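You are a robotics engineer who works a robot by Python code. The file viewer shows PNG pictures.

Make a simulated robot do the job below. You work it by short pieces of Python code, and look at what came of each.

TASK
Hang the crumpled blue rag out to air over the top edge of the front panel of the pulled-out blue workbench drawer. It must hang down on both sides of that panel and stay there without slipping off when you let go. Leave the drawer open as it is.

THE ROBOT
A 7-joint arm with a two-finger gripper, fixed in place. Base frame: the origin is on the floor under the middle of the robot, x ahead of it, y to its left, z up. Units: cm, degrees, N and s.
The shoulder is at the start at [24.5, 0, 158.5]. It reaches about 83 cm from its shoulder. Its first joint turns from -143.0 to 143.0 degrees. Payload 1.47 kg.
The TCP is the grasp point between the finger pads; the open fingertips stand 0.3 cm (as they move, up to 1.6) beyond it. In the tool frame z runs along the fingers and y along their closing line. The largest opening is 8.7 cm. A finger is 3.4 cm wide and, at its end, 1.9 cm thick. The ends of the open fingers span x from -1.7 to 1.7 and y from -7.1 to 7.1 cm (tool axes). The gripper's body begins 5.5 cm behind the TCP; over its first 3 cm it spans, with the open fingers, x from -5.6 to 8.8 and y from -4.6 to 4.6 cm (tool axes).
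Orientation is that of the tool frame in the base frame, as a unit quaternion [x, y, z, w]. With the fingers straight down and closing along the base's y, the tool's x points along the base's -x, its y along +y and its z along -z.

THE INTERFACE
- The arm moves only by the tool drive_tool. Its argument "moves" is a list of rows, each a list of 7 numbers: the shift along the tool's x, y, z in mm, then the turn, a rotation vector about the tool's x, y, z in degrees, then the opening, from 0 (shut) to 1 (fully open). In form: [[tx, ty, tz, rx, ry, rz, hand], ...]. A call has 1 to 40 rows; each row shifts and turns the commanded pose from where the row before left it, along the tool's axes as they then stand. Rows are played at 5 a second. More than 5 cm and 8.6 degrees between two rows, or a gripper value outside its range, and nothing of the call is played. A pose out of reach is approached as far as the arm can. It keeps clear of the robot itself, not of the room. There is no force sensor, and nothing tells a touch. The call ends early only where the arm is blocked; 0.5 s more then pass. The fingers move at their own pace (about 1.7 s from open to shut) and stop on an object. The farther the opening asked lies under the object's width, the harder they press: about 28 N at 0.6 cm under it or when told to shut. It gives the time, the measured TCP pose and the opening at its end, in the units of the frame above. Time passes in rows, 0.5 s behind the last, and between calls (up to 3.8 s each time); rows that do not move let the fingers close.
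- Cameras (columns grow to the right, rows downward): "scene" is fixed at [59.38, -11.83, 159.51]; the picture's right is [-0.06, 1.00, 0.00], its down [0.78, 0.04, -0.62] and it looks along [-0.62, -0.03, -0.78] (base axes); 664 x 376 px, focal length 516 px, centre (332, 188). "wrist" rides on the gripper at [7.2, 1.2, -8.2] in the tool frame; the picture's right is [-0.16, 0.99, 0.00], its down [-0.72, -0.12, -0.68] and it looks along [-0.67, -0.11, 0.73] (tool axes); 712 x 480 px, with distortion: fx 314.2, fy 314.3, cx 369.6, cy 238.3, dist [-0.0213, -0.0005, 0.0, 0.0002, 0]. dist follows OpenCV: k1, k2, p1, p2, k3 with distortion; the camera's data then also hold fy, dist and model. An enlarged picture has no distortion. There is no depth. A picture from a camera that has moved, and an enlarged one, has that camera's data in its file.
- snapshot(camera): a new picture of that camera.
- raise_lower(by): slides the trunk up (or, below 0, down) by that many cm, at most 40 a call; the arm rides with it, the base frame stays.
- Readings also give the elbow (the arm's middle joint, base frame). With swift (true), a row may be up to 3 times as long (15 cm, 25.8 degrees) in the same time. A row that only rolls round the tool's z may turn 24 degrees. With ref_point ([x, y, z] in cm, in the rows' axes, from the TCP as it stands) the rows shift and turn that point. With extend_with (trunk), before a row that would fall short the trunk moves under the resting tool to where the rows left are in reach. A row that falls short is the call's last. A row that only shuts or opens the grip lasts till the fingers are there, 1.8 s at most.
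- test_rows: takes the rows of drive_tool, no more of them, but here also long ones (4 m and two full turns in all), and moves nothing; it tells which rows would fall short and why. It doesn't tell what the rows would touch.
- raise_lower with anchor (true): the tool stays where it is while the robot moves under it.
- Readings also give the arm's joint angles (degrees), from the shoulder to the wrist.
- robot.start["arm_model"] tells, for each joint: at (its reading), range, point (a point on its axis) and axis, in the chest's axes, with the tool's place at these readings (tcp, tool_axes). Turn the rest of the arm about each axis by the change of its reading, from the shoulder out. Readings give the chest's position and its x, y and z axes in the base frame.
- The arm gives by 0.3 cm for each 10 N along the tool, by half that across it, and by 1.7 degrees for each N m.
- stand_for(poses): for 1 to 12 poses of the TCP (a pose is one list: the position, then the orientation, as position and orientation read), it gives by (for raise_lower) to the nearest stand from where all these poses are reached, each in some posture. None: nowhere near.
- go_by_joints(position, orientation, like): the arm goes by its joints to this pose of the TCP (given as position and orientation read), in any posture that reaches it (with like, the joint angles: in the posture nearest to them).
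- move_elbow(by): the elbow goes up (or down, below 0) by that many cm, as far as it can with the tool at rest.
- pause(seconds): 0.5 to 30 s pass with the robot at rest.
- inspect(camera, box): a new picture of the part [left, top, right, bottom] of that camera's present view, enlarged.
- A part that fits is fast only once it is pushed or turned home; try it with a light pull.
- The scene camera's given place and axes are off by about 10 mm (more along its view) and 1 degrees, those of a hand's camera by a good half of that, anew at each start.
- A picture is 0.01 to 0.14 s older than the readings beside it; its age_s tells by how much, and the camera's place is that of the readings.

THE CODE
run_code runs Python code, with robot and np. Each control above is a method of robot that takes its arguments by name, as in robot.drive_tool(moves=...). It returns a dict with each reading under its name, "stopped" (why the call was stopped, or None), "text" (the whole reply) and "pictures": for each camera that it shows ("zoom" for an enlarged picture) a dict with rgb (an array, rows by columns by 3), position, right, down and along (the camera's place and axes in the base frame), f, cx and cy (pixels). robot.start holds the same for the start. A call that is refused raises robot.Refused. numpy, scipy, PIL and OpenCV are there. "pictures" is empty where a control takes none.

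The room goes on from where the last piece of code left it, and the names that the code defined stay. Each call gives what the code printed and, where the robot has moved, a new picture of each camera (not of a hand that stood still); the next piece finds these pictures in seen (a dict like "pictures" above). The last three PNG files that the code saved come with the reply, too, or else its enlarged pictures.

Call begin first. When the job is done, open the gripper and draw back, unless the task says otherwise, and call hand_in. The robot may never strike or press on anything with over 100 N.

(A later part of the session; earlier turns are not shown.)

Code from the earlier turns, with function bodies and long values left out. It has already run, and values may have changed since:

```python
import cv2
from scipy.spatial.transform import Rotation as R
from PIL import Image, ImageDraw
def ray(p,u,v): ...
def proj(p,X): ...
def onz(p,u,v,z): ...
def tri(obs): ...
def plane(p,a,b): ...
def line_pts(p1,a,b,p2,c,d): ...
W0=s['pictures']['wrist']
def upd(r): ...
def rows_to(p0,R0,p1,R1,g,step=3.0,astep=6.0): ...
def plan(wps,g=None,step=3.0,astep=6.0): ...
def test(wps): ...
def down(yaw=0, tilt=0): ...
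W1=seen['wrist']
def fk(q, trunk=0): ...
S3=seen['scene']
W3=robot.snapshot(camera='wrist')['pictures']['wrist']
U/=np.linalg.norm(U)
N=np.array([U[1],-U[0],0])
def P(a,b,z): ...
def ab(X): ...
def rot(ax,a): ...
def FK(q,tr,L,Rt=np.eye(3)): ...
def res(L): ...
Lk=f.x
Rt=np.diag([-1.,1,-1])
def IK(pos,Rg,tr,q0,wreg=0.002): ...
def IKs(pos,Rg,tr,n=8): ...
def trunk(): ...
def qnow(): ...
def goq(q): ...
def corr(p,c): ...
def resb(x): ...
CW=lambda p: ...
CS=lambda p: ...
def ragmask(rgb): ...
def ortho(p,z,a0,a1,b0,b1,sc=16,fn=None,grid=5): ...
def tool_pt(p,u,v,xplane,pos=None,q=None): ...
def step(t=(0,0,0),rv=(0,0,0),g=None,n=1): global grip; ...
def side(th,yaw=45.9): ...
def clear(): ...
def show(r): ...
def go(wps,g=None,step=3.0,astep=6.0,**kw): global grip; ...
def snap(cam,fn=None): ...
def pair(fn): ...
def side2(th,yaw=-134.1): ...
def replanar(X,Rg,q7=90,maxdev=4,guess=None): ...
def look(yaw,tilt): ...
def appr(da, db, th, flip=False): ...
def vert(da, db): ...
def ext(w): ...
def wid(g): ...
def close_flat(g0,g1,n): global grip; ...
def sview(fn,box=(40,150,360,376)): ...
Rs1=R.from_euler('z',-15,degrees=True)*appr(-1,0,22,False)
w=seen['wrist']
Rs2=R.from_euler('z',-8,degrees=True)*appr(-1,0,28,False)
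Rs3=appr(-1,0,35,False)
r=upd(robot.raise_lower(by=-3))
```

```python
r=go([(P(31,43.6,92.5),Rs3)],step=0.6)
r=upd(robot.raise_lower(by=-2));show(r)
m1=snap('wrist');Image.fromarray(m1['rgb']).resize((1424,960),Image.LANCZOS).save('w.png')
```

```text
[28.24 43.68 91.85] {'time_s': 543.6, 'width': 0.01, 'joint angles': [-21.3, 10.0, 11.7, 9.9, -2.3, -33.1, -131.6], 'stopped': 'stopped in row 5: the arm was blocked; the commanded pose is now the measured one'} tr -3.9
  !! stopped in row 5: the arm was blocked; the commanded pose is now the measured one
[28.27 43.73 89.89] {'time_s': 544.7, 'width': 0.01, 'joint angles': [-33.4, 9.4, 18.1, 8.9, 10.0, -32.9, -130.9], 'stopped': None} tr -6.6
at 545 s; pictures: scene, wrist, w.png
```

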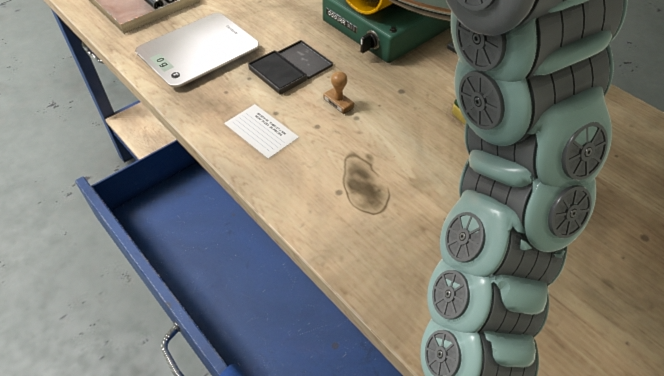

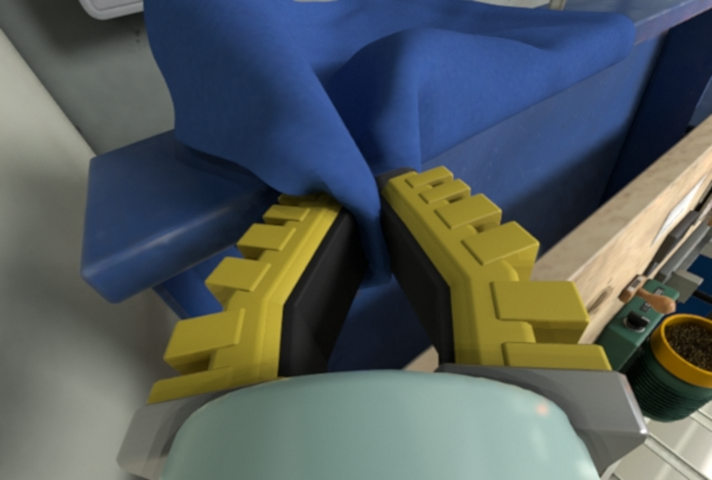

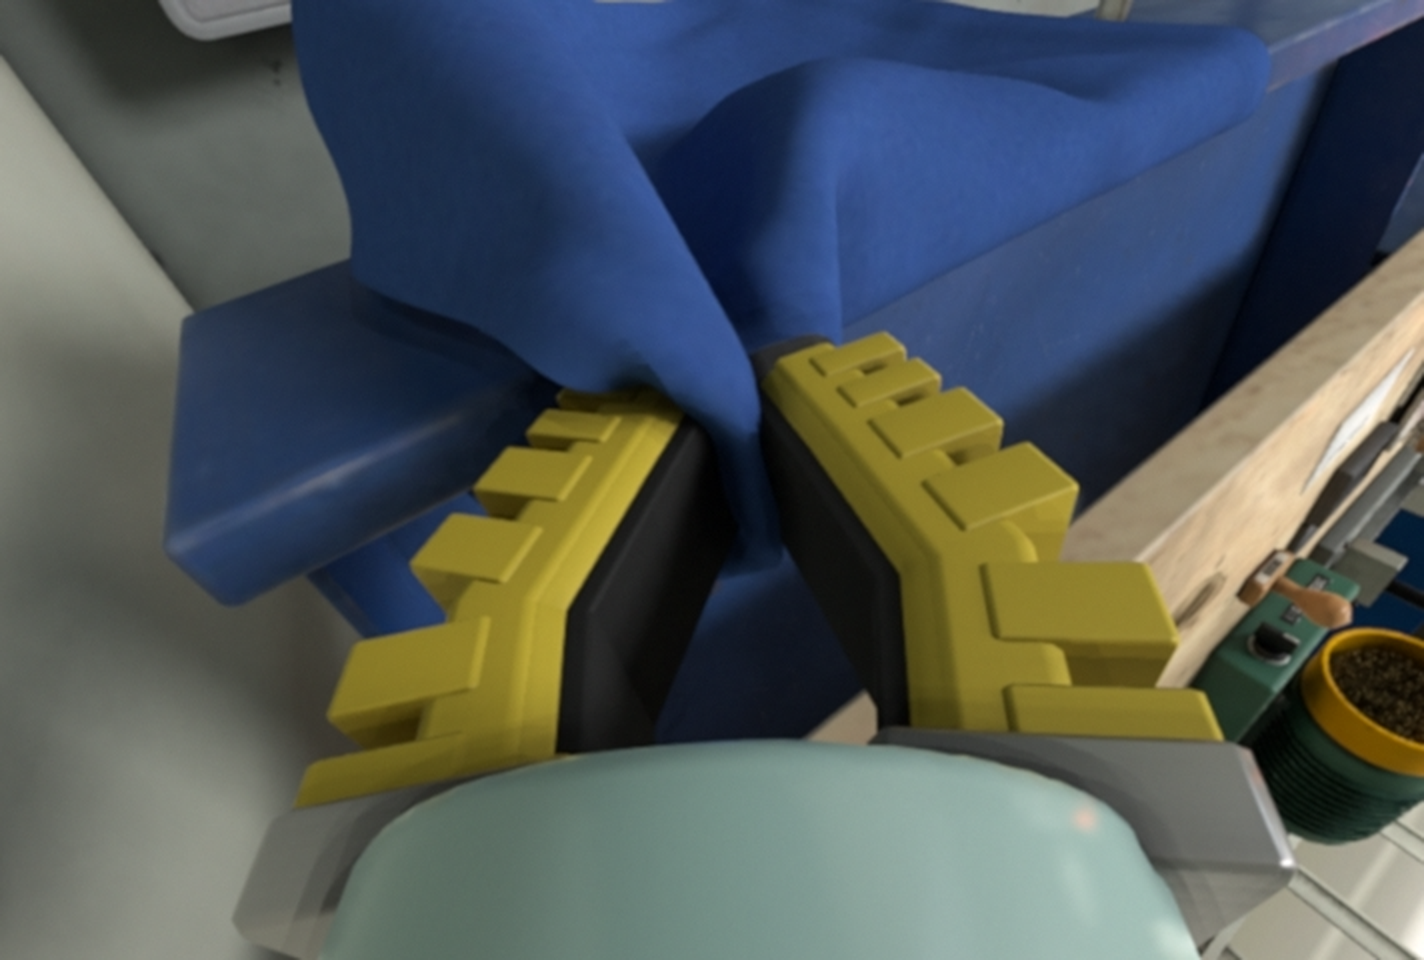

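```python
for p_,px in ((W3,(232,197)),(W3,(375,212)),(W1,(378,217)),(W1,(397,196)),(W0,(408,229))):
    print(ab(onz(CW(p_),*px,0)))
p,M,pts=FK(qnow(),trunk(),Lk,Rt);print(np.array([ab(x) for x in pts[5:]]))
p,M,pts=FK([-21.3,10.0,11.7,9.9,-2.3,-33.1,-131.6],-3.9,Lk,Rt);print(np.array([ab(x) for x in pts[5:]]))
```

```text
[ 48.74 101.64   0.  ]
[49.01 43.58  0.  ]
[ 48.55 101.76   0.  ]
[48.5  87.18  0.  ]
[ 47.91 101.3    0.  ]
[[ 24.42  23.57 122.88]
 [ 26.19  26.79 119.91]
 [ 28.53  30.02 117.39]
 [ 31.38  33.21 115.4 ]
 [ 31.38  33.21 115.4 ]
 [ 38.05  39.37 112.51]
 [ 39.61  42.17 109.07]
 [ 38.94  43.85 104.73]
 [ 38.94  43.85 104.73]]
[[ 24.35  24.   125.3 ]
 [ 26.16  26.86 122.01]
 [ 28.54  29.88 119.28]
 [ 31.41  32.99 117.19]
 [ 31.41  32.99 117.19]
 [ 38.04  39.23 114.39]
 [ 39.58  42.08 110.98]
 [ 38.89  43.77 106.65]
 [ 38.89  43.77 106.65]]
at 545 s; pictures: none, as the robot has not moved
```

```python
def amax():
    p,M,pts=FK(qnow(),trunk(),Lk,Rt);return max(ab(x)[0] for x in pts)
r=go([(P(27.5,43.7,91.0),appr(-1,0,28,False)),(P(28,43.6,91.0),appr(-1,0,15,False))],step=0.6,astep=2.5)
print('max link a',amax())
```

```text
[27.81 43.42 91.07] {'time_s': 550.8, 'width': 0.01, 'joint angles': [-12.3, 2.5, 19.3, 21.0, 28.9, -34.9, -128.9], 'stopped': None} tr -6.6
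max link a 32.91498925641801
at 551 s; pictures: scene, wrist
```

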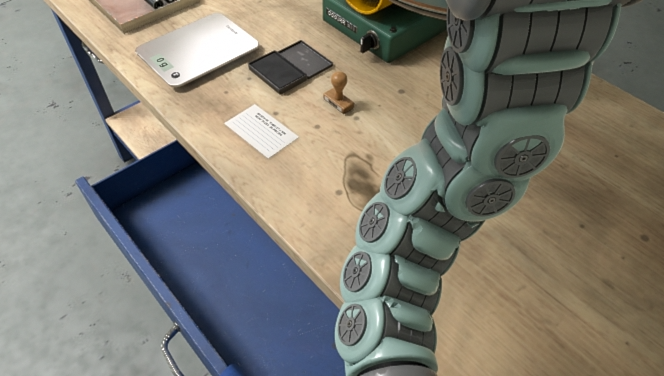

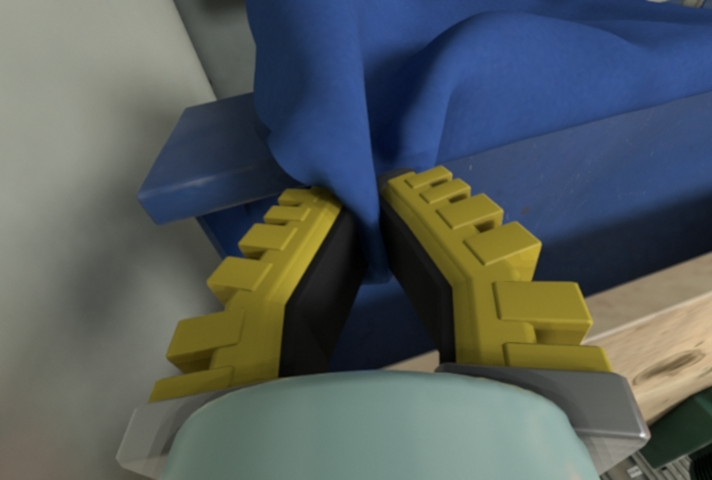

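```python
Rr=appr(-1,0,14,False)
r=go([(P(30,43.3,90.6),Rr),(P(30.2,43.2,89.6),Rr)],step=0.5,astep=2)
print('max link a',amax())
snap('wrist','a.png')
r=step(g=0.2);r=step(n=3);show(r)
```

```text
[30.4  43.46 89.38] {'time_s': 556.6, 'width': 0.01, 'joint angles': [-17.1, 3.8, 17.8, 18.5, 26.0, -33.1, -128.8], 'stopped': None} tr -6.6
max link a 35.03514289441722
[30.4  43.46 89.4 ] {'time_s': 558.4, 'width': 1.87, 'joint angles': [-17.1, 3.8, 17.8, 18.5, 26.0, -33.1, -128.8], 'stopped': None} tr -6.6
at 558 s; pictures: scene, wrist, a.png
```

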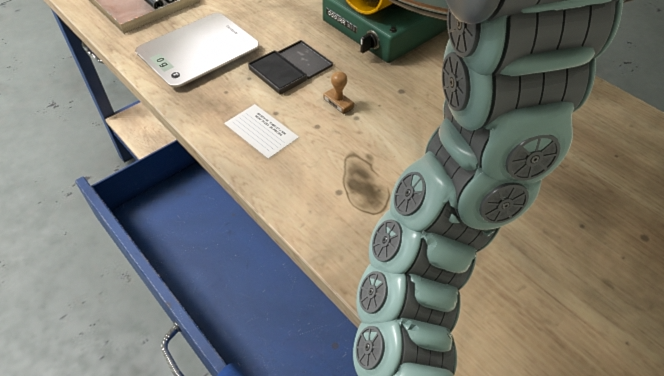

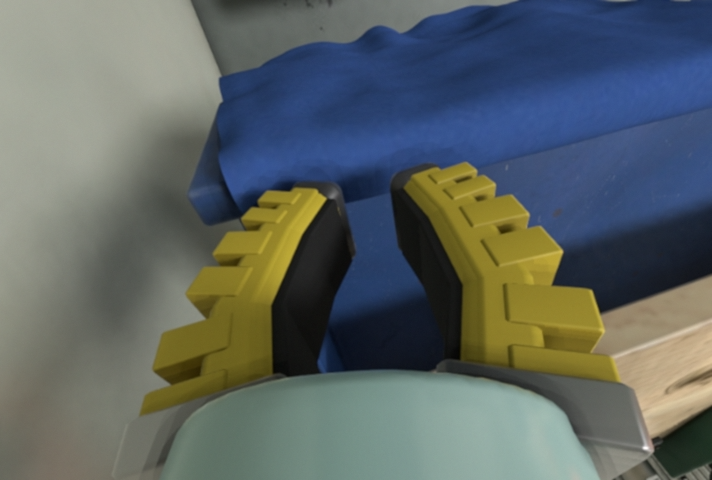

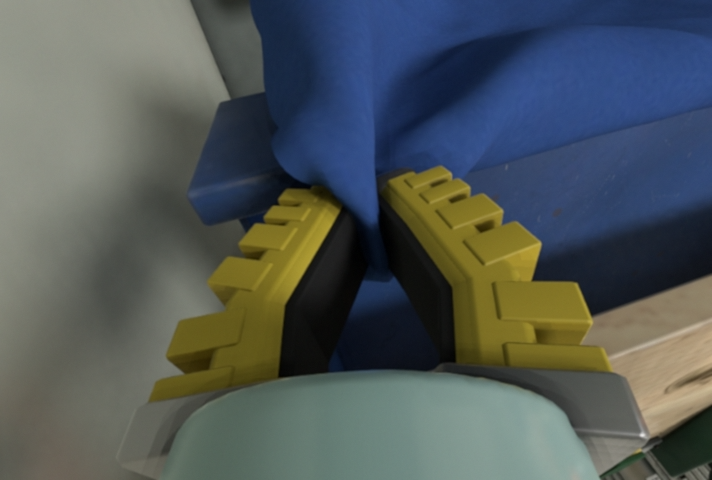

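```python
r=go([(P(30,43.3,93),Rr)],step=0.8)
r=upd(robot.raise_lower(by=13));show(r)
r=go([(P(22,44,106),appr(-1,0,5,False))],step=1.5,g=1.0)
print('max link a',amax())
n1=snap('wrist','a.png')
r=replanar(P(-6,43.6,104),down(46,8),maxdev=8,guess=np.array([80,5,0,15,0,-25,-125.]))
n2=snap('wrist');Image.fromarray(n2['rgb']).resize((1424,960),Image.LANCZOS).save('w.png')
```

```text
[29.87 43.19 92.91] {'time_s': 561.2, 'width': 1.87, 'joint angles': [-12.2, 3.0, 18.7, 22.0, 28.6, -36.2, -127.1], 'stopped': None} tr -5.8
[ 29.85  43.12 105.92] {'time_s': 563.4, 'width': 1.87, 'joint angles': [-12.4, 3.0, 18.9, 21.9, 29.0, -36.2, -126.9], 'stopped': None} tr 6.9
[ 22.04  44.03 105.95] {'time_s': 565.0, 'width': 8.67, 'joint angles': [8.8, -0.4, 23.7, 25.0, 44.1, -33.0, -137.7], 'stopped': None} tr 7.0
max link a 23.755852871137225
target [  78.37    5.52    2.34   19.98   -2.01  -30.62 -125.67] err 0.0 dev 3.9 zmin 103.9
[ -6.07  43.65 103.99] {'time_s': 568.0, 'width': 8.67, 'joint angles': [76.5, 5.5, 3.6, 19.9, 0.3, -30.5, -124.0], 'stopped': None} tr 6.9
at 568 s; pictures: scene, wrist, a.png, w.png
```

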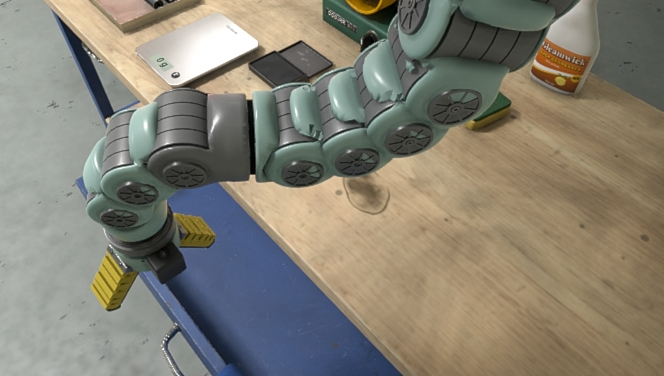

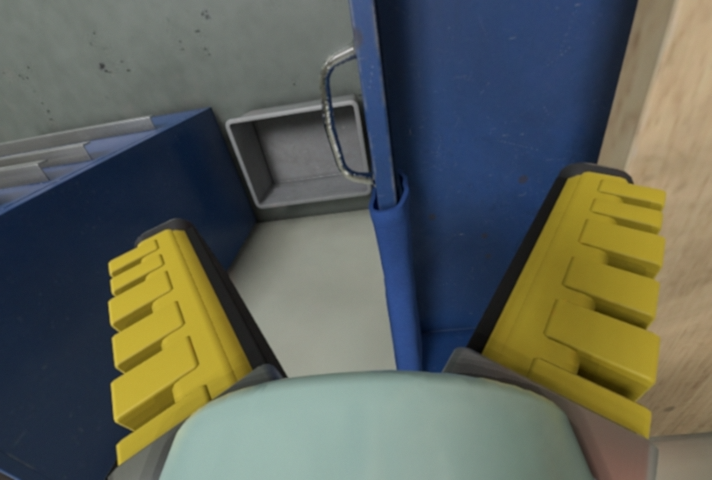

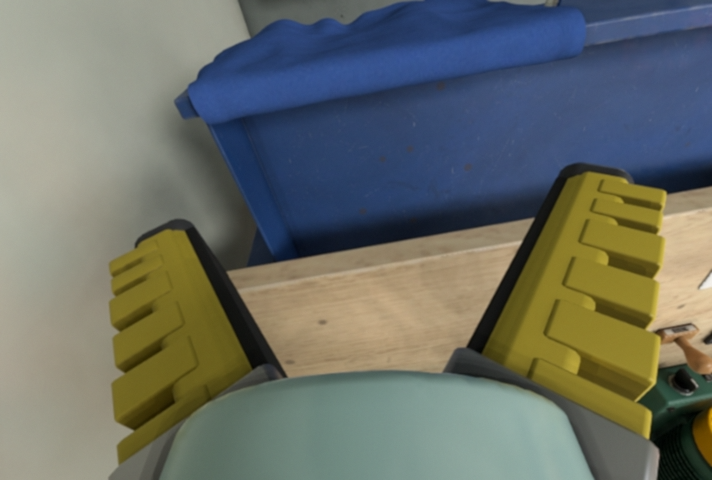

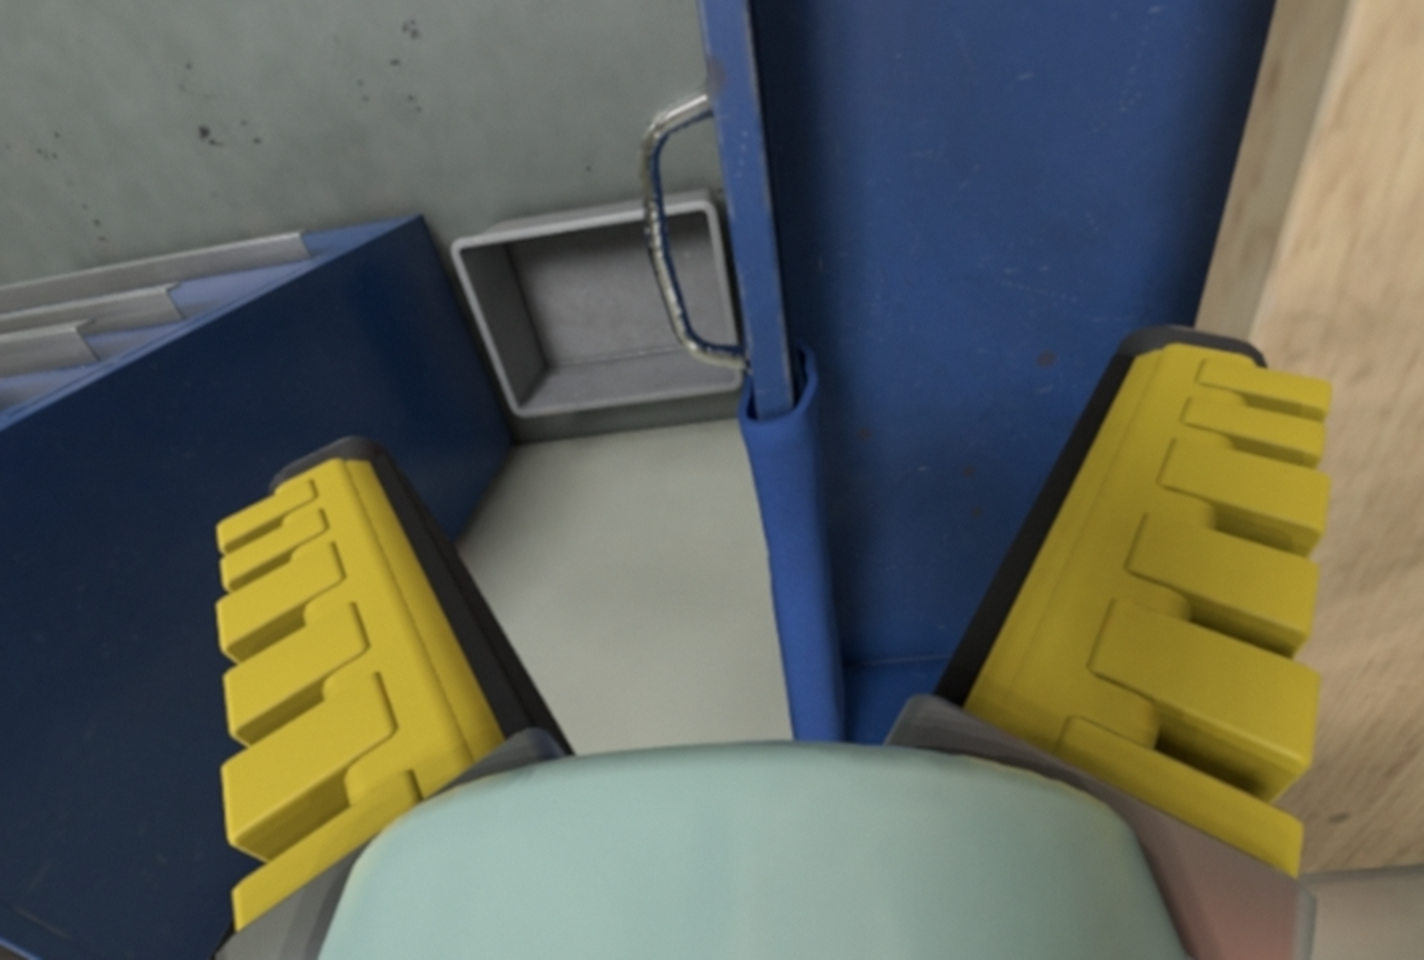

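```python
def faceview(p,bplane,fn,a0=-10,a1=42,z0=58,z1=92,sc=16):
    aa=np.arange(a0,a1,1/sc);zz=np.arange(z1,z0,-1/sc);A_,Z_=np.meshgrid(aa,zz)
    X=A_[...,None]*U+bplane*N+Z_[...,None]*np.array([0,0,1.])
    d=X-p['position'];w=d@p['along'];x=d@p['right']/w;y=d@p['down']/w
    k1_,k2_=p['dist'][:2];r2=x*x+y*y;f=1+k1_*r2+k2_*r2*r2
    im=cv2.remap(p['rgb'],(p['cx']+p['f']*x*f).astype('f4'),(p['cy']+p['fy']*y*f).astype('f4'),cv2.INTER_CUBIC)
    im=(255*(im/255.)**0.6).astype('u1')
    I=Image.fromarray(im);D=ImageDraw.Draw(I,'RGBA')
    for a in range(a0,a1,5): D.line([((a-a0)*sc,0),((a-a0)*sc,I.height)],fill=(255,255,255,60));D.text(((a-a0)*sc+2,2),str(a),fill=(255,0,0))
    for z in range(60,z1,5): D.line([(0,(z1-z)*sc),(I.width,(z1-z)*sc)],fill=(255,255,255,60));D.text((2,(z1-z)*sc+2),str(z),fill=(255,0,0))
    I.save(fn)
r=go([(P(8,36,104),down(0,-5)),(P(17,31,103),down(-40,-15))],step=2.5,astep=7)
print('max link a',amax())
o1=snap('wrist');faceview(CW(o1),42.2,'in.png')
```

```text
[ 17.19  30.85 103.08] {'time_s': 571.1, 'width': 8.67, 'joint angles': [72.5, -14.9, -28.7, 32.2, -23.9, -22.3, -71.8], 'stopped': None} tr 7.4
max link a 31.434768720025723
at 571 s; pictures: scene, wrist, in.png
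```

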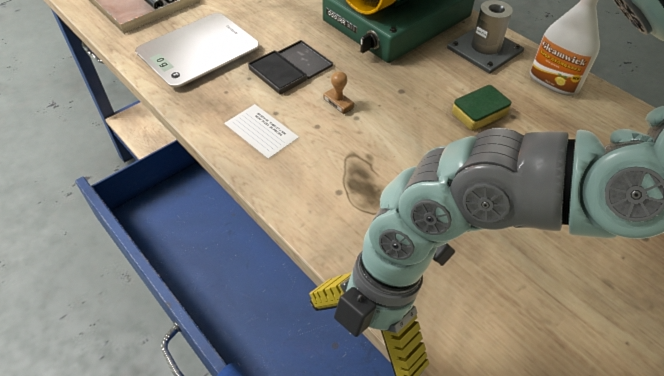

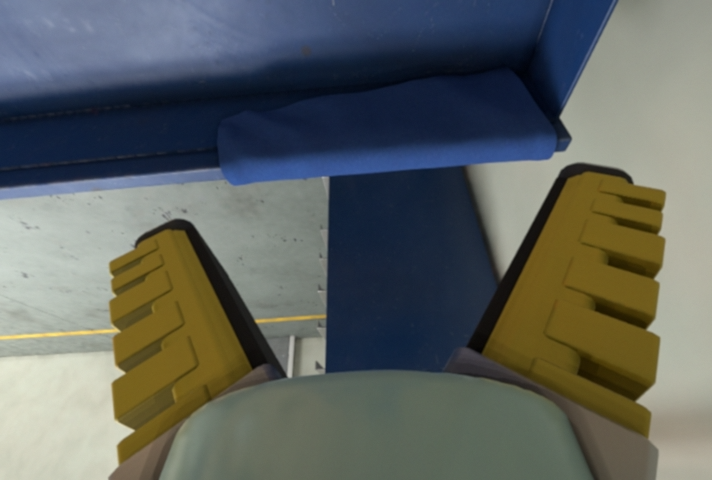

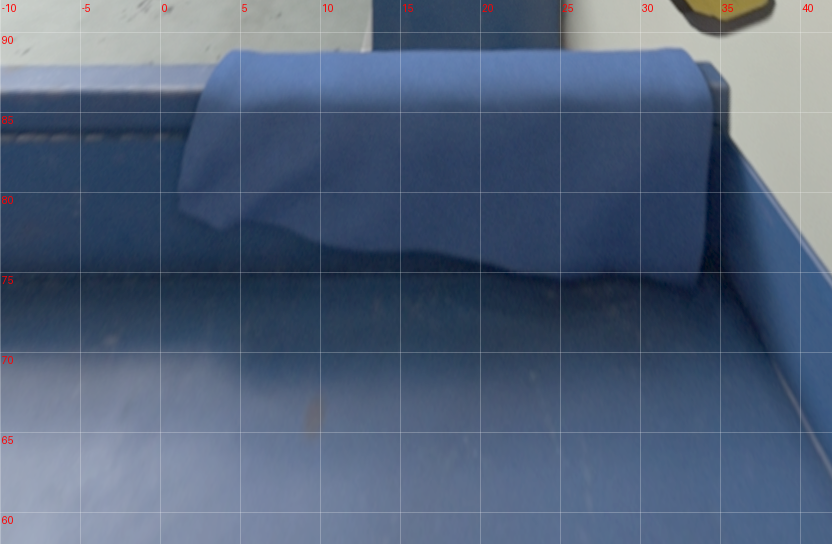

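```python
r=upd(robot.pause(seconds=30))
o2=snap('wrist');faceview(CW(o2),42.2,'in2.png')
def edgeprof(p):
    g=cv2.GaussianBlur(p['rgb'].astype('f4').sum(2),(0,0),1.2);out=[]
    for u in (260,300,340,380,420,460,500):
        v0=int(np.interp(u,[260,500],[112,70]));seg=g[v0-15:v0+15,u-4:u+5].mean(1);dg=np.gradient(seg);i=dg.argmax()
        w=np.clip(dg[max(i-3,0):i+4],0,None);out.append(v0-15+float((w*np.arange(max(i-3,0),i+4)[:len(w)]).sum()/w.sum()))
    return np.array(out)
print(edgeprof(o1));print(edgeprof(o2))
```

```text
[112.76 100.63  93.65  87.82  79.24  76.6   69.48]
[112.53  99.98  93.23  87.72  79.25  76.71  69.57]
at 601 s; pictures: scene, wrist, in2.png
```

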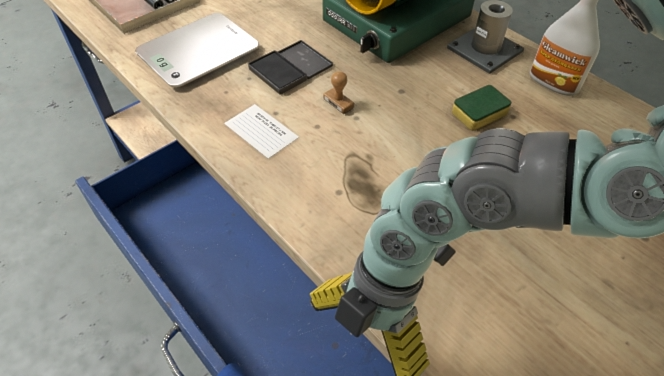

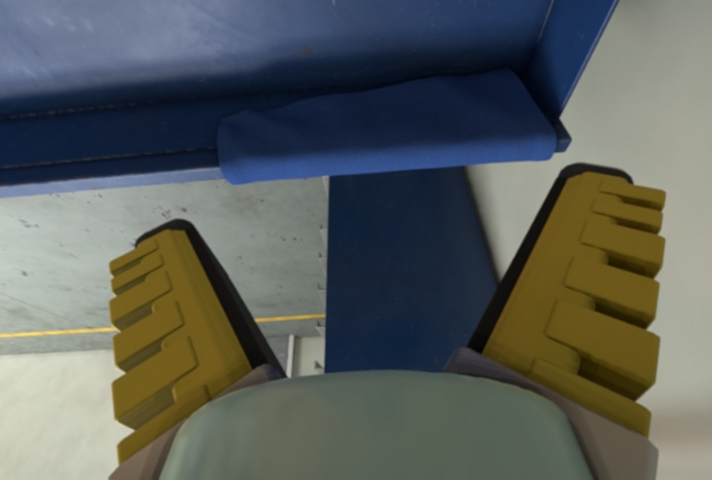

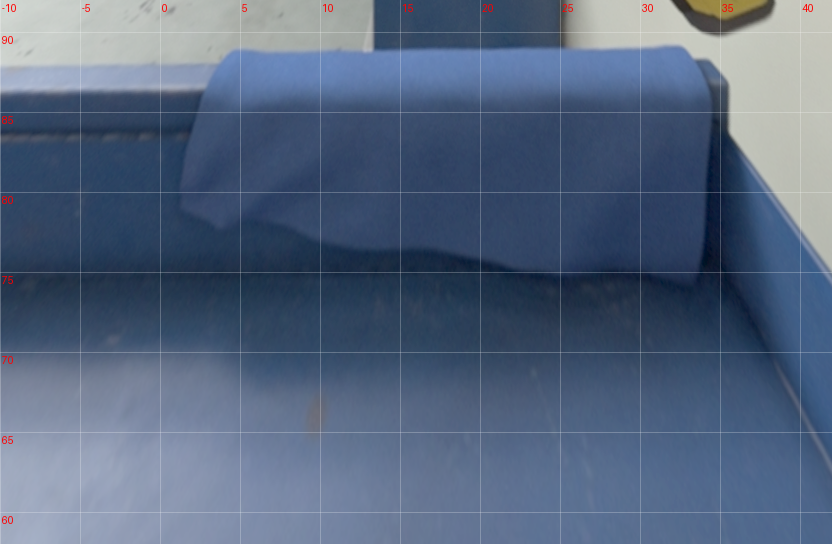

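```python
r=go([(P(12,38,106),down(10,0))],step=2.5,astep=7)
r=replanar(P(6,54,104),down(100,-10),maxdev=8,guess=np.array([45,8,12,12,10,-22,-150.]))
print('max link a',amax())
o3=snap('wrist','a.png');faceview(CW(o3),45.0,'out.png')
r=replanar(P(-15,40,110),down(20,0),maxdev=8,guess=np.array([95,5,0,20,0,-30,-115.]))
r=upd(robot.pause(seconds=5))
Sf=snap('scene')
I=Image.new('RGB',(1328,376));I.paste(Image.fromarray(S3['rgb']),(0,0));I.paste(Image.fromarray(Sf['rgb']),(664,0));I.save('cmp.png')
g0=cv2.cvtColor(S3['rgb'],cv2.COLOR_RGB2GRAY);g1_=cv2.cvtColor(Sf['rgb'],cv2.COLOR_RGB2GRAY)
for nm,(x0,y0,x1,y1) in dict(handle=(158,320,200,365),bottle=(530,40,595,95),sponge=(452,84,512,132),stamp=(320,70,356,115)).items():
    m=cv2.matchTemplate(g1_[y0-8:y1+8,x0-8:x1+8],g0[y0:y1,x0:x1],cv2.TM_CCOEFF_NORMED);_,v,_,l=cv2.minMaxLoc(m);print(nm,np.array(l)-8,round(v,2))
```

```text
[ 11.76  37.9  105.98] {'time_s': 603.0, 'width': 8.67, 'joint angles': [62.5, -4.6, -13.0, 31.1, -26.7, -36.0, -87.6], 'stopped': None} tr 7.1
target [  53.83   18.5     5.32    2.36    9.2   -25.07 -166.24] err 0.01 dev 5.8 zmin 101.3
[  6.03  54.01 103.95] {'time_s': 606.9, 'width': 8.67, 'joint angles': [55.9, 18.1, 4.0, 3.0, 7.8, -25.4, -165.2], 'stopped': None} tr 7.1
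max link a 17.17999540759346
target [  97.7    10.82    1.3    18.1     2.26  -34.97 -118.51] err 0.0 dev 3.1 zmin 103.9
[-14.97  40.07 109.92] {'time_s': 609.6, 'width': 8.67, 'joint angles': [59.5, 9.4, 29.3, 13.7, 49.2, -32.3, -109.7], 'stopped': None} tr 4.6
handle [0 0] 1.0
bottle [0 0] 0.97
sponge [0 0] 0.99
stamp [0 0] 0.73
at 615 s; pictures: scene, wrist, a.png, out.png, cmp.png
```

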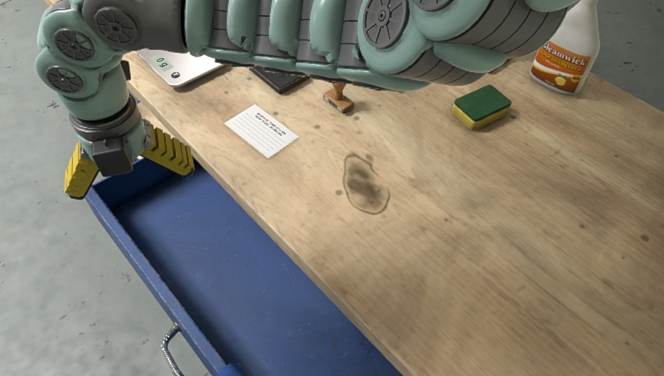

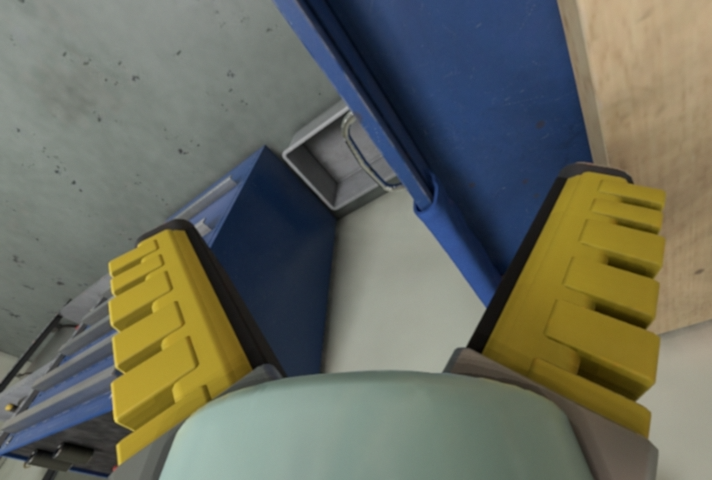

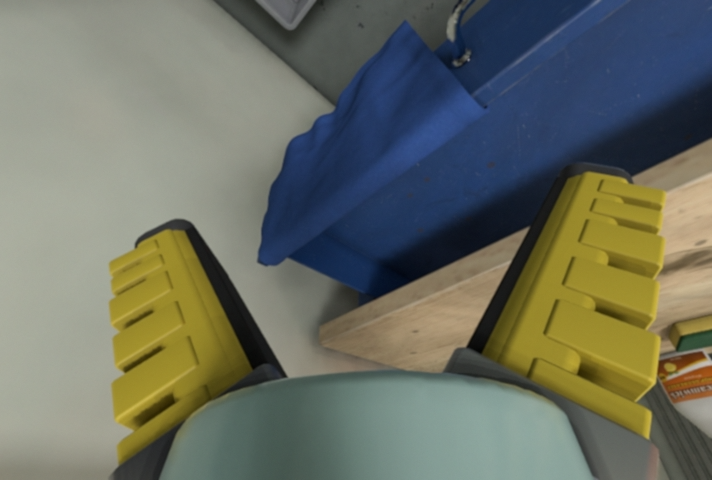

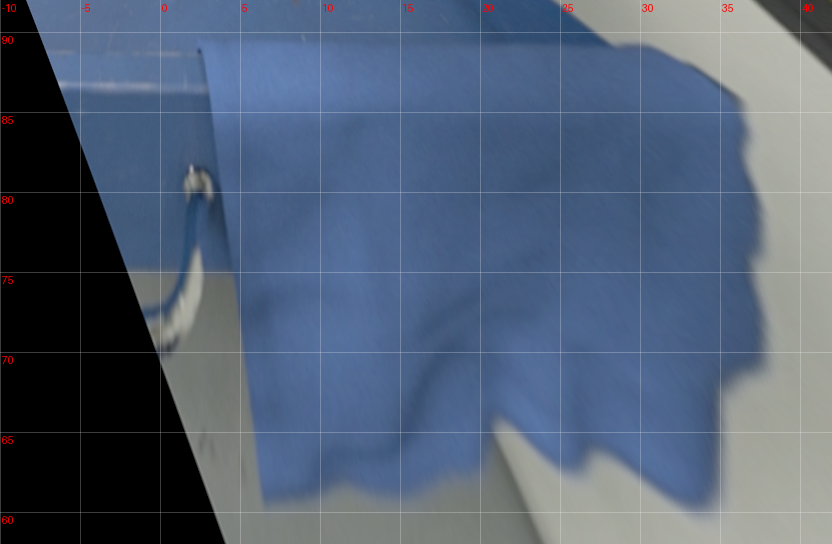

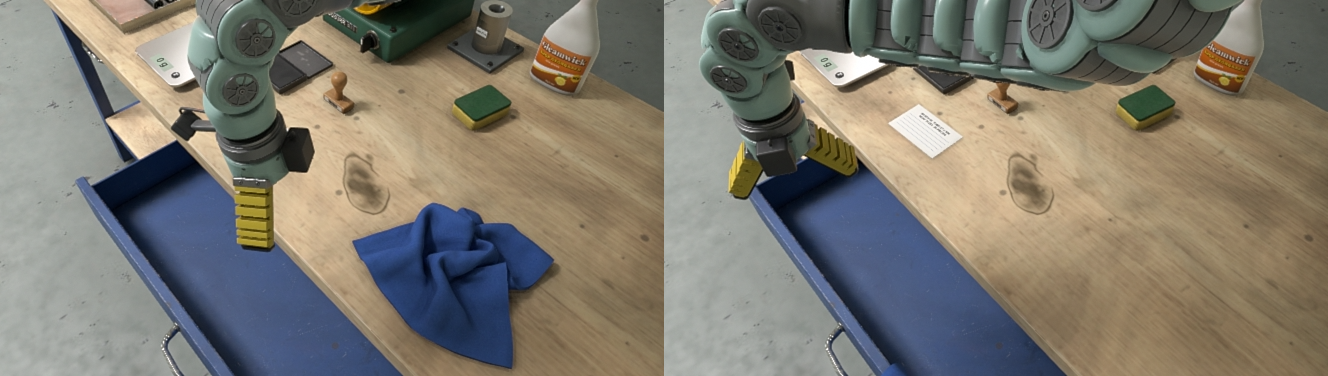

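```python
wl=seen['wrist']
X,e=tri([(CW(n2),402,175),(CW(o2),219,121),(CW(wl),433,173)]);print('inner left',ab(X),e)
X,e=tri([(CW(n2),385,210),(CW(o2),232,184),(CW(wl),420,211),(CW(o3),480,112)]);print('top left',ab(X),e)
for b in (41.5,42,42.5): 
    out=[]
    for px in ((260,112),(340,93),(420,79),(510,69)):
        o,d=ray(CW(o2),*px);t=(b-o@N)/(d@N);out.append(ab(o+t*d).round(1).tolist())
    print(b,out)
Image.fromarray((255*(n2['rgb'][140:280,330:470]/255.)**0.6).astype('u1')).resize((840,840),Image.BICUBIC).save('z.png')
```

```text
inner left [ 1.98 41.49 80.7 ] [0.24, 0.21, 0.18]
top left [ 2.84 44.05 86.78] [0.32, 0.38, 0.58, 0.56]
41.5 [[5.9, 41.5, 79.5], [14.4, 41.5, 77.5], [23.1, 41.5, 76.3], [32.9, 41.5, 75.9]]
42 [[5.7, 42.0, 78.8], [14.3, 42.0, 76.7], [23.2, 42.0, 75.5], [33.3, 42.0, 75.1]]
42.5 [[5.4, 42.5, 78.0], [14.2, 42.5, 75.9], [23.4, 42.5, 74.6], [33.7, 42.5, 74.2]]
at 615 s; pictures: z.png
```

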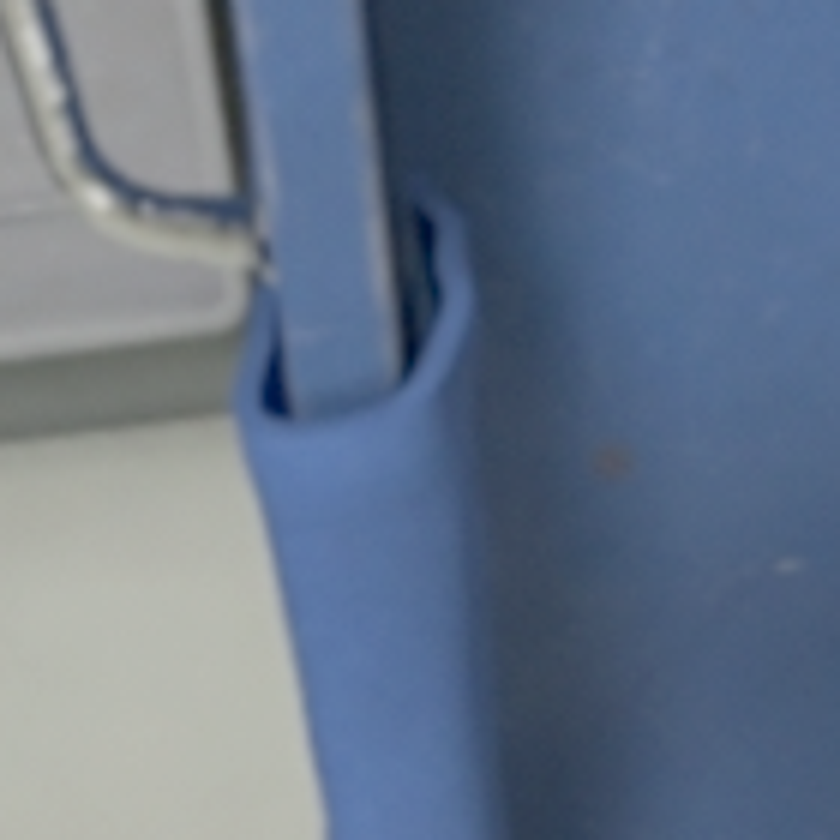

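```python
Rg=vert(1,0)
r=replanar(P(7.5,45.1,104),Rg,maxdev=10,guess=np.array([63,5,0,15,0,-25,-20.]))
r=step(g=0.0)
r=upd(robot.raise_lower(by=-12));show(r)
r=go([(P(7.5,45.0,89.2),Rg)],step=0.7)
print('max link a',amax())
```

```text
target [ 63.53   1.8   -0.06  26.14  -0.12 -36.64 -19.45] err 0.0 dev 3.9 zmin 102.8
[  7.4   45.07 103.93] {'time_s': 617.2, 'width': 8.67, 'joint angles': [62.2, 1.8, 1.2, 26.0, 2.6, -36.5, -17.4], 'stopped': None} tr 4.6
[ 7.52 45.11 92.  ] {'time_s': 621.0, 'width': 0.0, 'joint angles': [62.9, 1.8, 0.4, 26.1, 0.9, -36.6, -18.5], 'stopped': None} tr -7.2
[ 7.4  45.08 89.23] {'time_s': 622.4, 'width': 0.0, 'joint angles': [62.8, 2.1, 0.5, 23.6, 1.1, -33.6, -18.5], 'stopped': None} tr -7.2
max link a 17.17999540759346
at 622 s; pictures: scene, wrist
```

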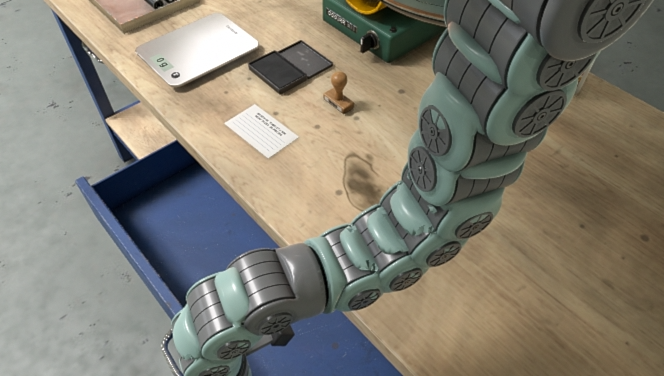

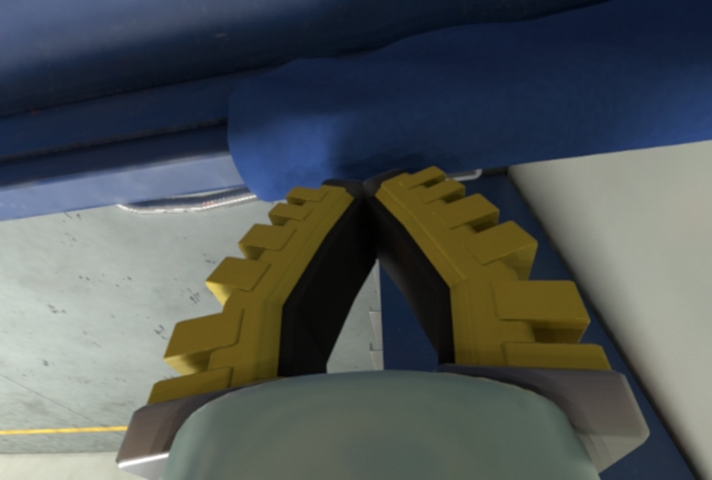

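```python
Sref=snap('scene')
def drawer_shift():
    p=snap('scene');a=cv2.cvtColor(Sref['rgb'],cv2.COLOR_RGB2GRAY).astype('f4');b=cv2.cvtColor(p['rgb'],cv2.COLOR_RGB2GRAY).astype('f4')
    A=cv2.resize(a[172:215,70:115],None,fx=4,fy=4,interpolation=cv2.INTER_CUBIC);B=cv2.resize(b[157:230,55:130],None,fx=4,fy=4,interpolation=cv2.INTER_CUBIC)
    _,v,_,l=cv2.minMaxLoc(cv2.matchTemplate(B,A,cv2.TM_CCOEFF_NORMED));return (np.array(l)/4-15).tolist(),round(v,2)
r=step((0,-0,0));r=go([(P(7.5,44.7,88.9),Rg)],step=0.5);z0=r['position'][2]
for i in range(1,9):
    r=step((0,0,1.5));print(i,round(z0-0.15*i,2),ab(r['position']))
    if r['position'][2]-(z0-0.15*i)>0.11: break
print(drawer_shift())
```

```text
[ 7.7  44.62 88.71] {'time_s': 623.5, 'width': 0.0, 'joint angles': [62.7, 1.9, 0.5, 23.6, 1.0, -33.3, -18.4], 'stopped': None} tr -7.2
1 88.56 [ 7.65 44.69 88.75]
([0.0, 0.0], 1.0)
at 624 s; pictures: scene, wrist
```

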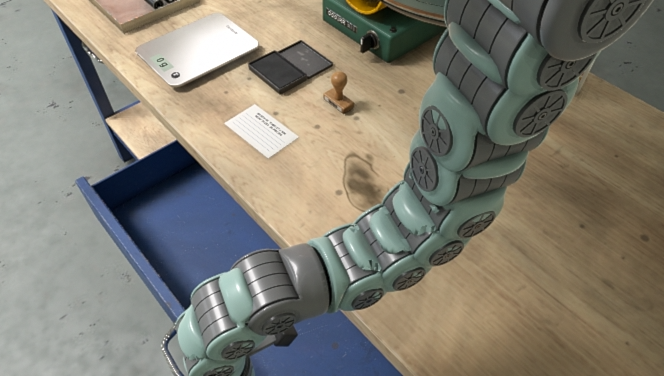

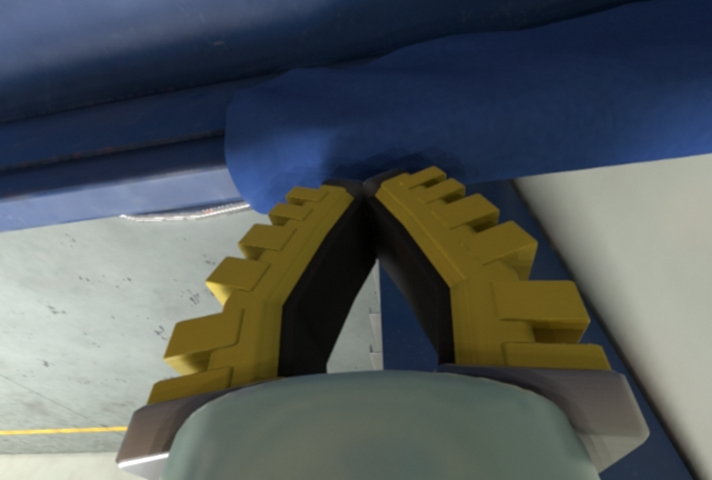

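```python
z0=88.75
for i in range(1,7):
    r=step((0,0,1.5));print(i,round(z0-0.15*i,2),ab(r['position']))
    if r['position'][2]-(z0-0.15*i)>0.12: break
print(drawer_shift())
```

```text
1 88.6 [ 7.67 44.62 88.56]
2 88.45 [ 7.57 44.64 88.52]
3 88.3 [ 7.55 44.56 88.24]
4 88.15 [ 7.61 44.66 88.12]
5 88.0 [ 7.53 44.63 87.91]
6 87.85 [ 7.61 44.43 87.83]
([0.0, 0.0], 1.0)
at 627 s; pictures: scene, wrist
```

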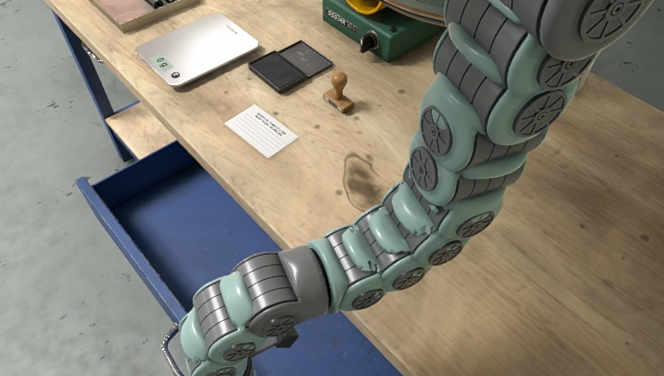

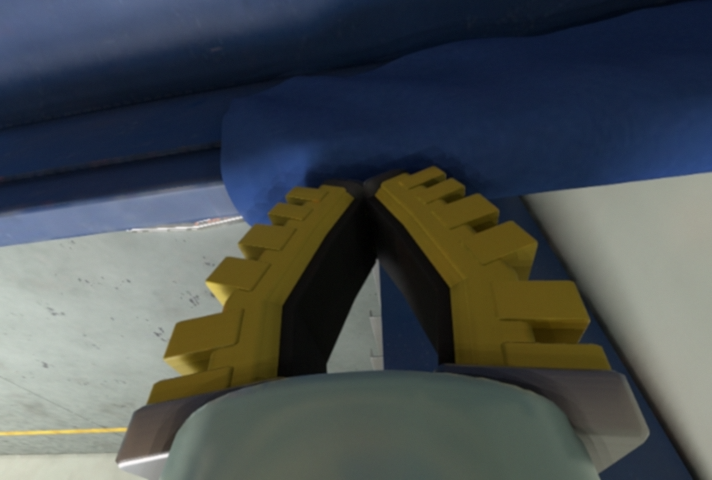

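```python
r=step((0,0,1.2));print(ab(r['position']))
snap('wrist','a.png')
r=step((3,0,0),n=4);show(r);print(drawer_shift())
```

```text
[ 7.55 44.55 87.73]
[ 7.58 43.43 87.78] {'time_s': 629.2, 'width': 0.0, 'joint angles': [63.2, 1.0, 0.8, 23.5, 1.7, -32.5, -18.9], 'stopped': None} tr -7.2
([0.0, 0.0], 1.0)
at 629 s; pictures: scene, wrist, a.png
```

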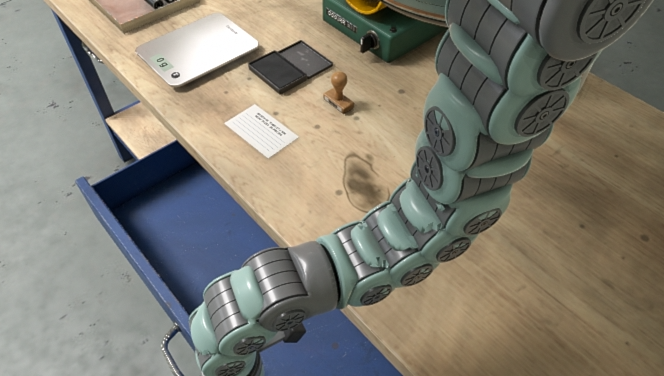

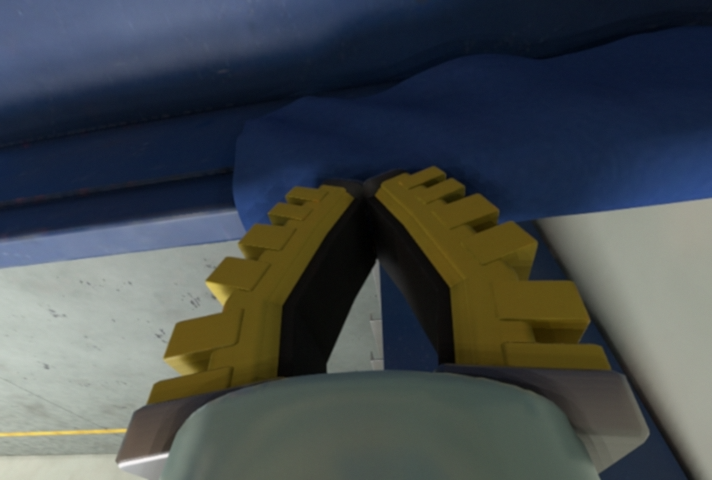

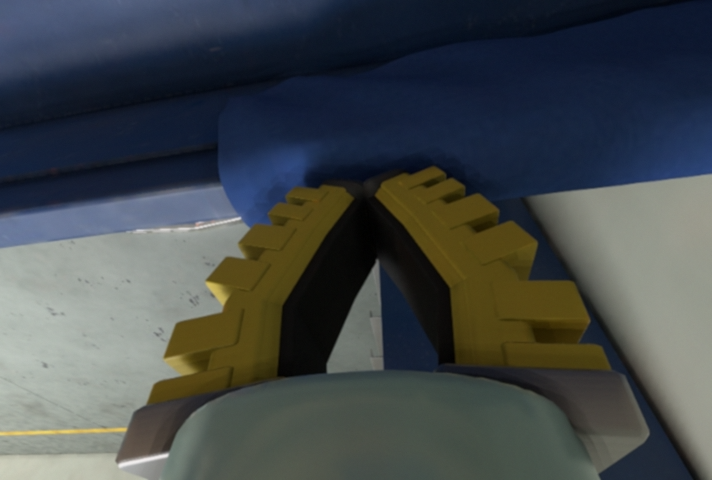

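```python
r=step((3,0,0),n=5);show(r);print(drawer_shift())
snap('wrist','a.png')
r=step((0,0,-6),n=4);show(r)
```

```text
[ 7.63 41.98 87.6 ] {'time_s': 630.9, 'width': 0.0, 'joint angles': [64.1, -0.1, 1.3, 24.6, 2.5, -32.7, -19.5], 'stopped': None} tr -7.2
([0.0, 0.0], 1.0)
[ 7.56 41.91 90.23] {'time_s': 632.4, 'width': 0.0, 'joint angles': [64.3, -0.6, 1.3, 26.9, 2.8, -35.3, -19.3], 'stopped': None} tr -7.2
at 632 s; pictures: scene, wrist, a.png
```

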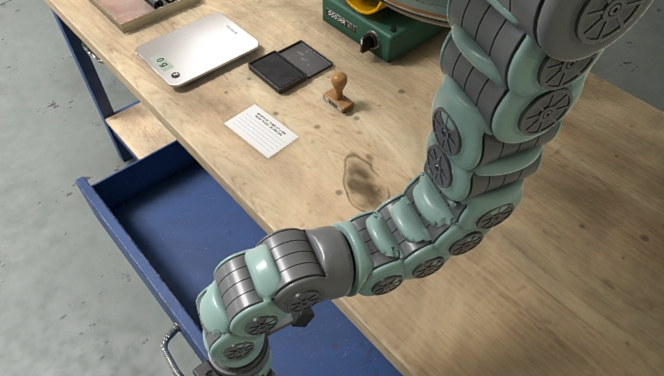

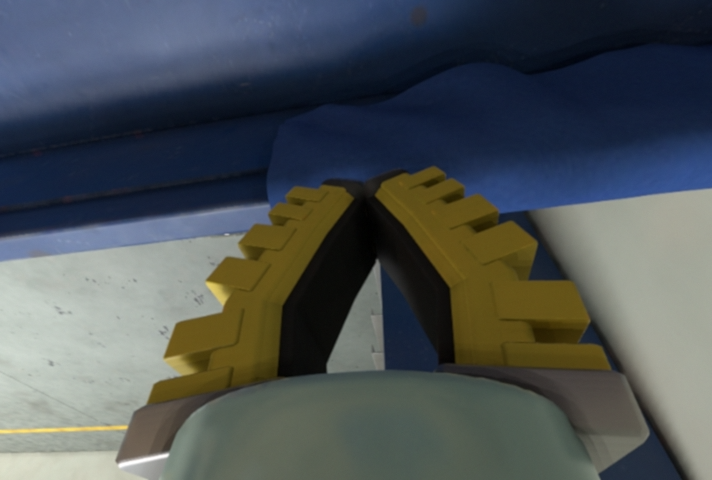

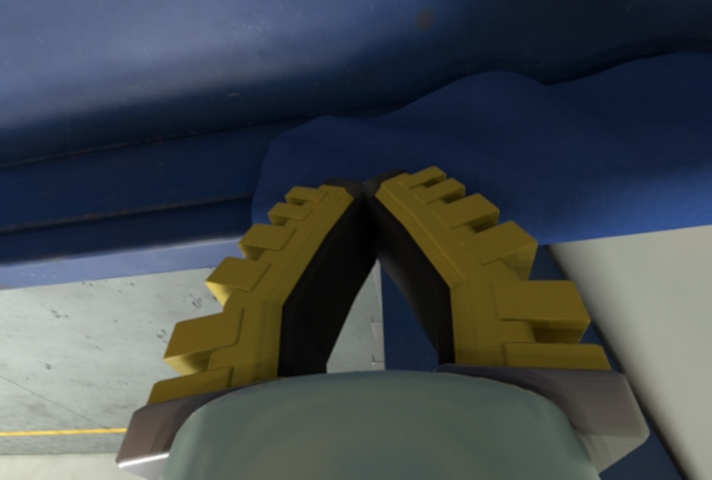

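```python
def stroke(a):
    r=go([(P(a,44.9,89.8),Rg)],step=1.0)
    r=go([(P(a,44.7,88.4),Rg)],step=0.5)
    dz=r['position'][2]-87.75
    r=step((0,0,dz*10/3),n=3);print('down',ab(r['position']))
    r=step((3,0,0),n=9);print('end',ab(r['position']),r['stopped'],drawer_shift())
    r=step((0,0,-6),n=4)
stroke(7.0);stroke(14.0)
r=upd(robot.raise_lower(by=14));show(r)
r=go([(P(15,31,103.5),down(-42,-12))],step=2,g=1.0)
print('max link a',amax())
o4=snap('wrist');faceview(CW(o4),41.8,'in.png')
```

```text
[ 7.07 44.89 89.62] {'time_s': 633.7, 'width': 0.0, 'joint angles': [63.2, 2.1, 1.1, 23.9, 2.3, -34.1, -18.8], 'stopped': None} tr -7.2
[ 6.99 44.68 88.48] {'time_s': 634.7, 'width': 0.0, 'joint angles': [63.1, 2.2, 1.2, 23.0, 2.4, -32.8, -18.8], 'stopped': None} tr -7.2
down [ 7.03 44.74 87.63]
end [ 6.93 42.16 87.59] None ([0.0, 0.0], 1.0)
[14.05 44.92 89.73] {'time_s': 641.0, 'width': 0.0, 'joint angles': [52.4, 0.7, -2.2, 25.5, -4.7, -34.6, -9.2], 'stopped': None} tr -7.2
[13.8  44.73 88.43] {'time_s': 642.0, 'width': 0.0, 'joint angles': [52.9, 0.7, -2.1, 24.4, -4.4, -33.2, -9.2], 'stopped': None} tr -7.2
down [13.78 44.79 87.69]
end [13.97 42.07 87.96] None ([0.0, 0.0], 1.0)
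[ 13.89  42.05 104.23] {'time_s': 648.4, 'width': 0.0, 'joint angles': [53.2, -1.8, -2.8, 28.1, -5.9, -35.5, -11.2], 'stopped': None} tr 6.6
[ 15.19  30.9  103.56] {'time_s': 650.1, 'width': 8.69, 'joint angles': [58.0, -13.7, -1.6, 33.9, 1.3, -27.7, -18.1], 'stopped': None} tr 6.6
max link a 20.91672605945621
at 650 s; pictures: scene, wrist, in.png
```

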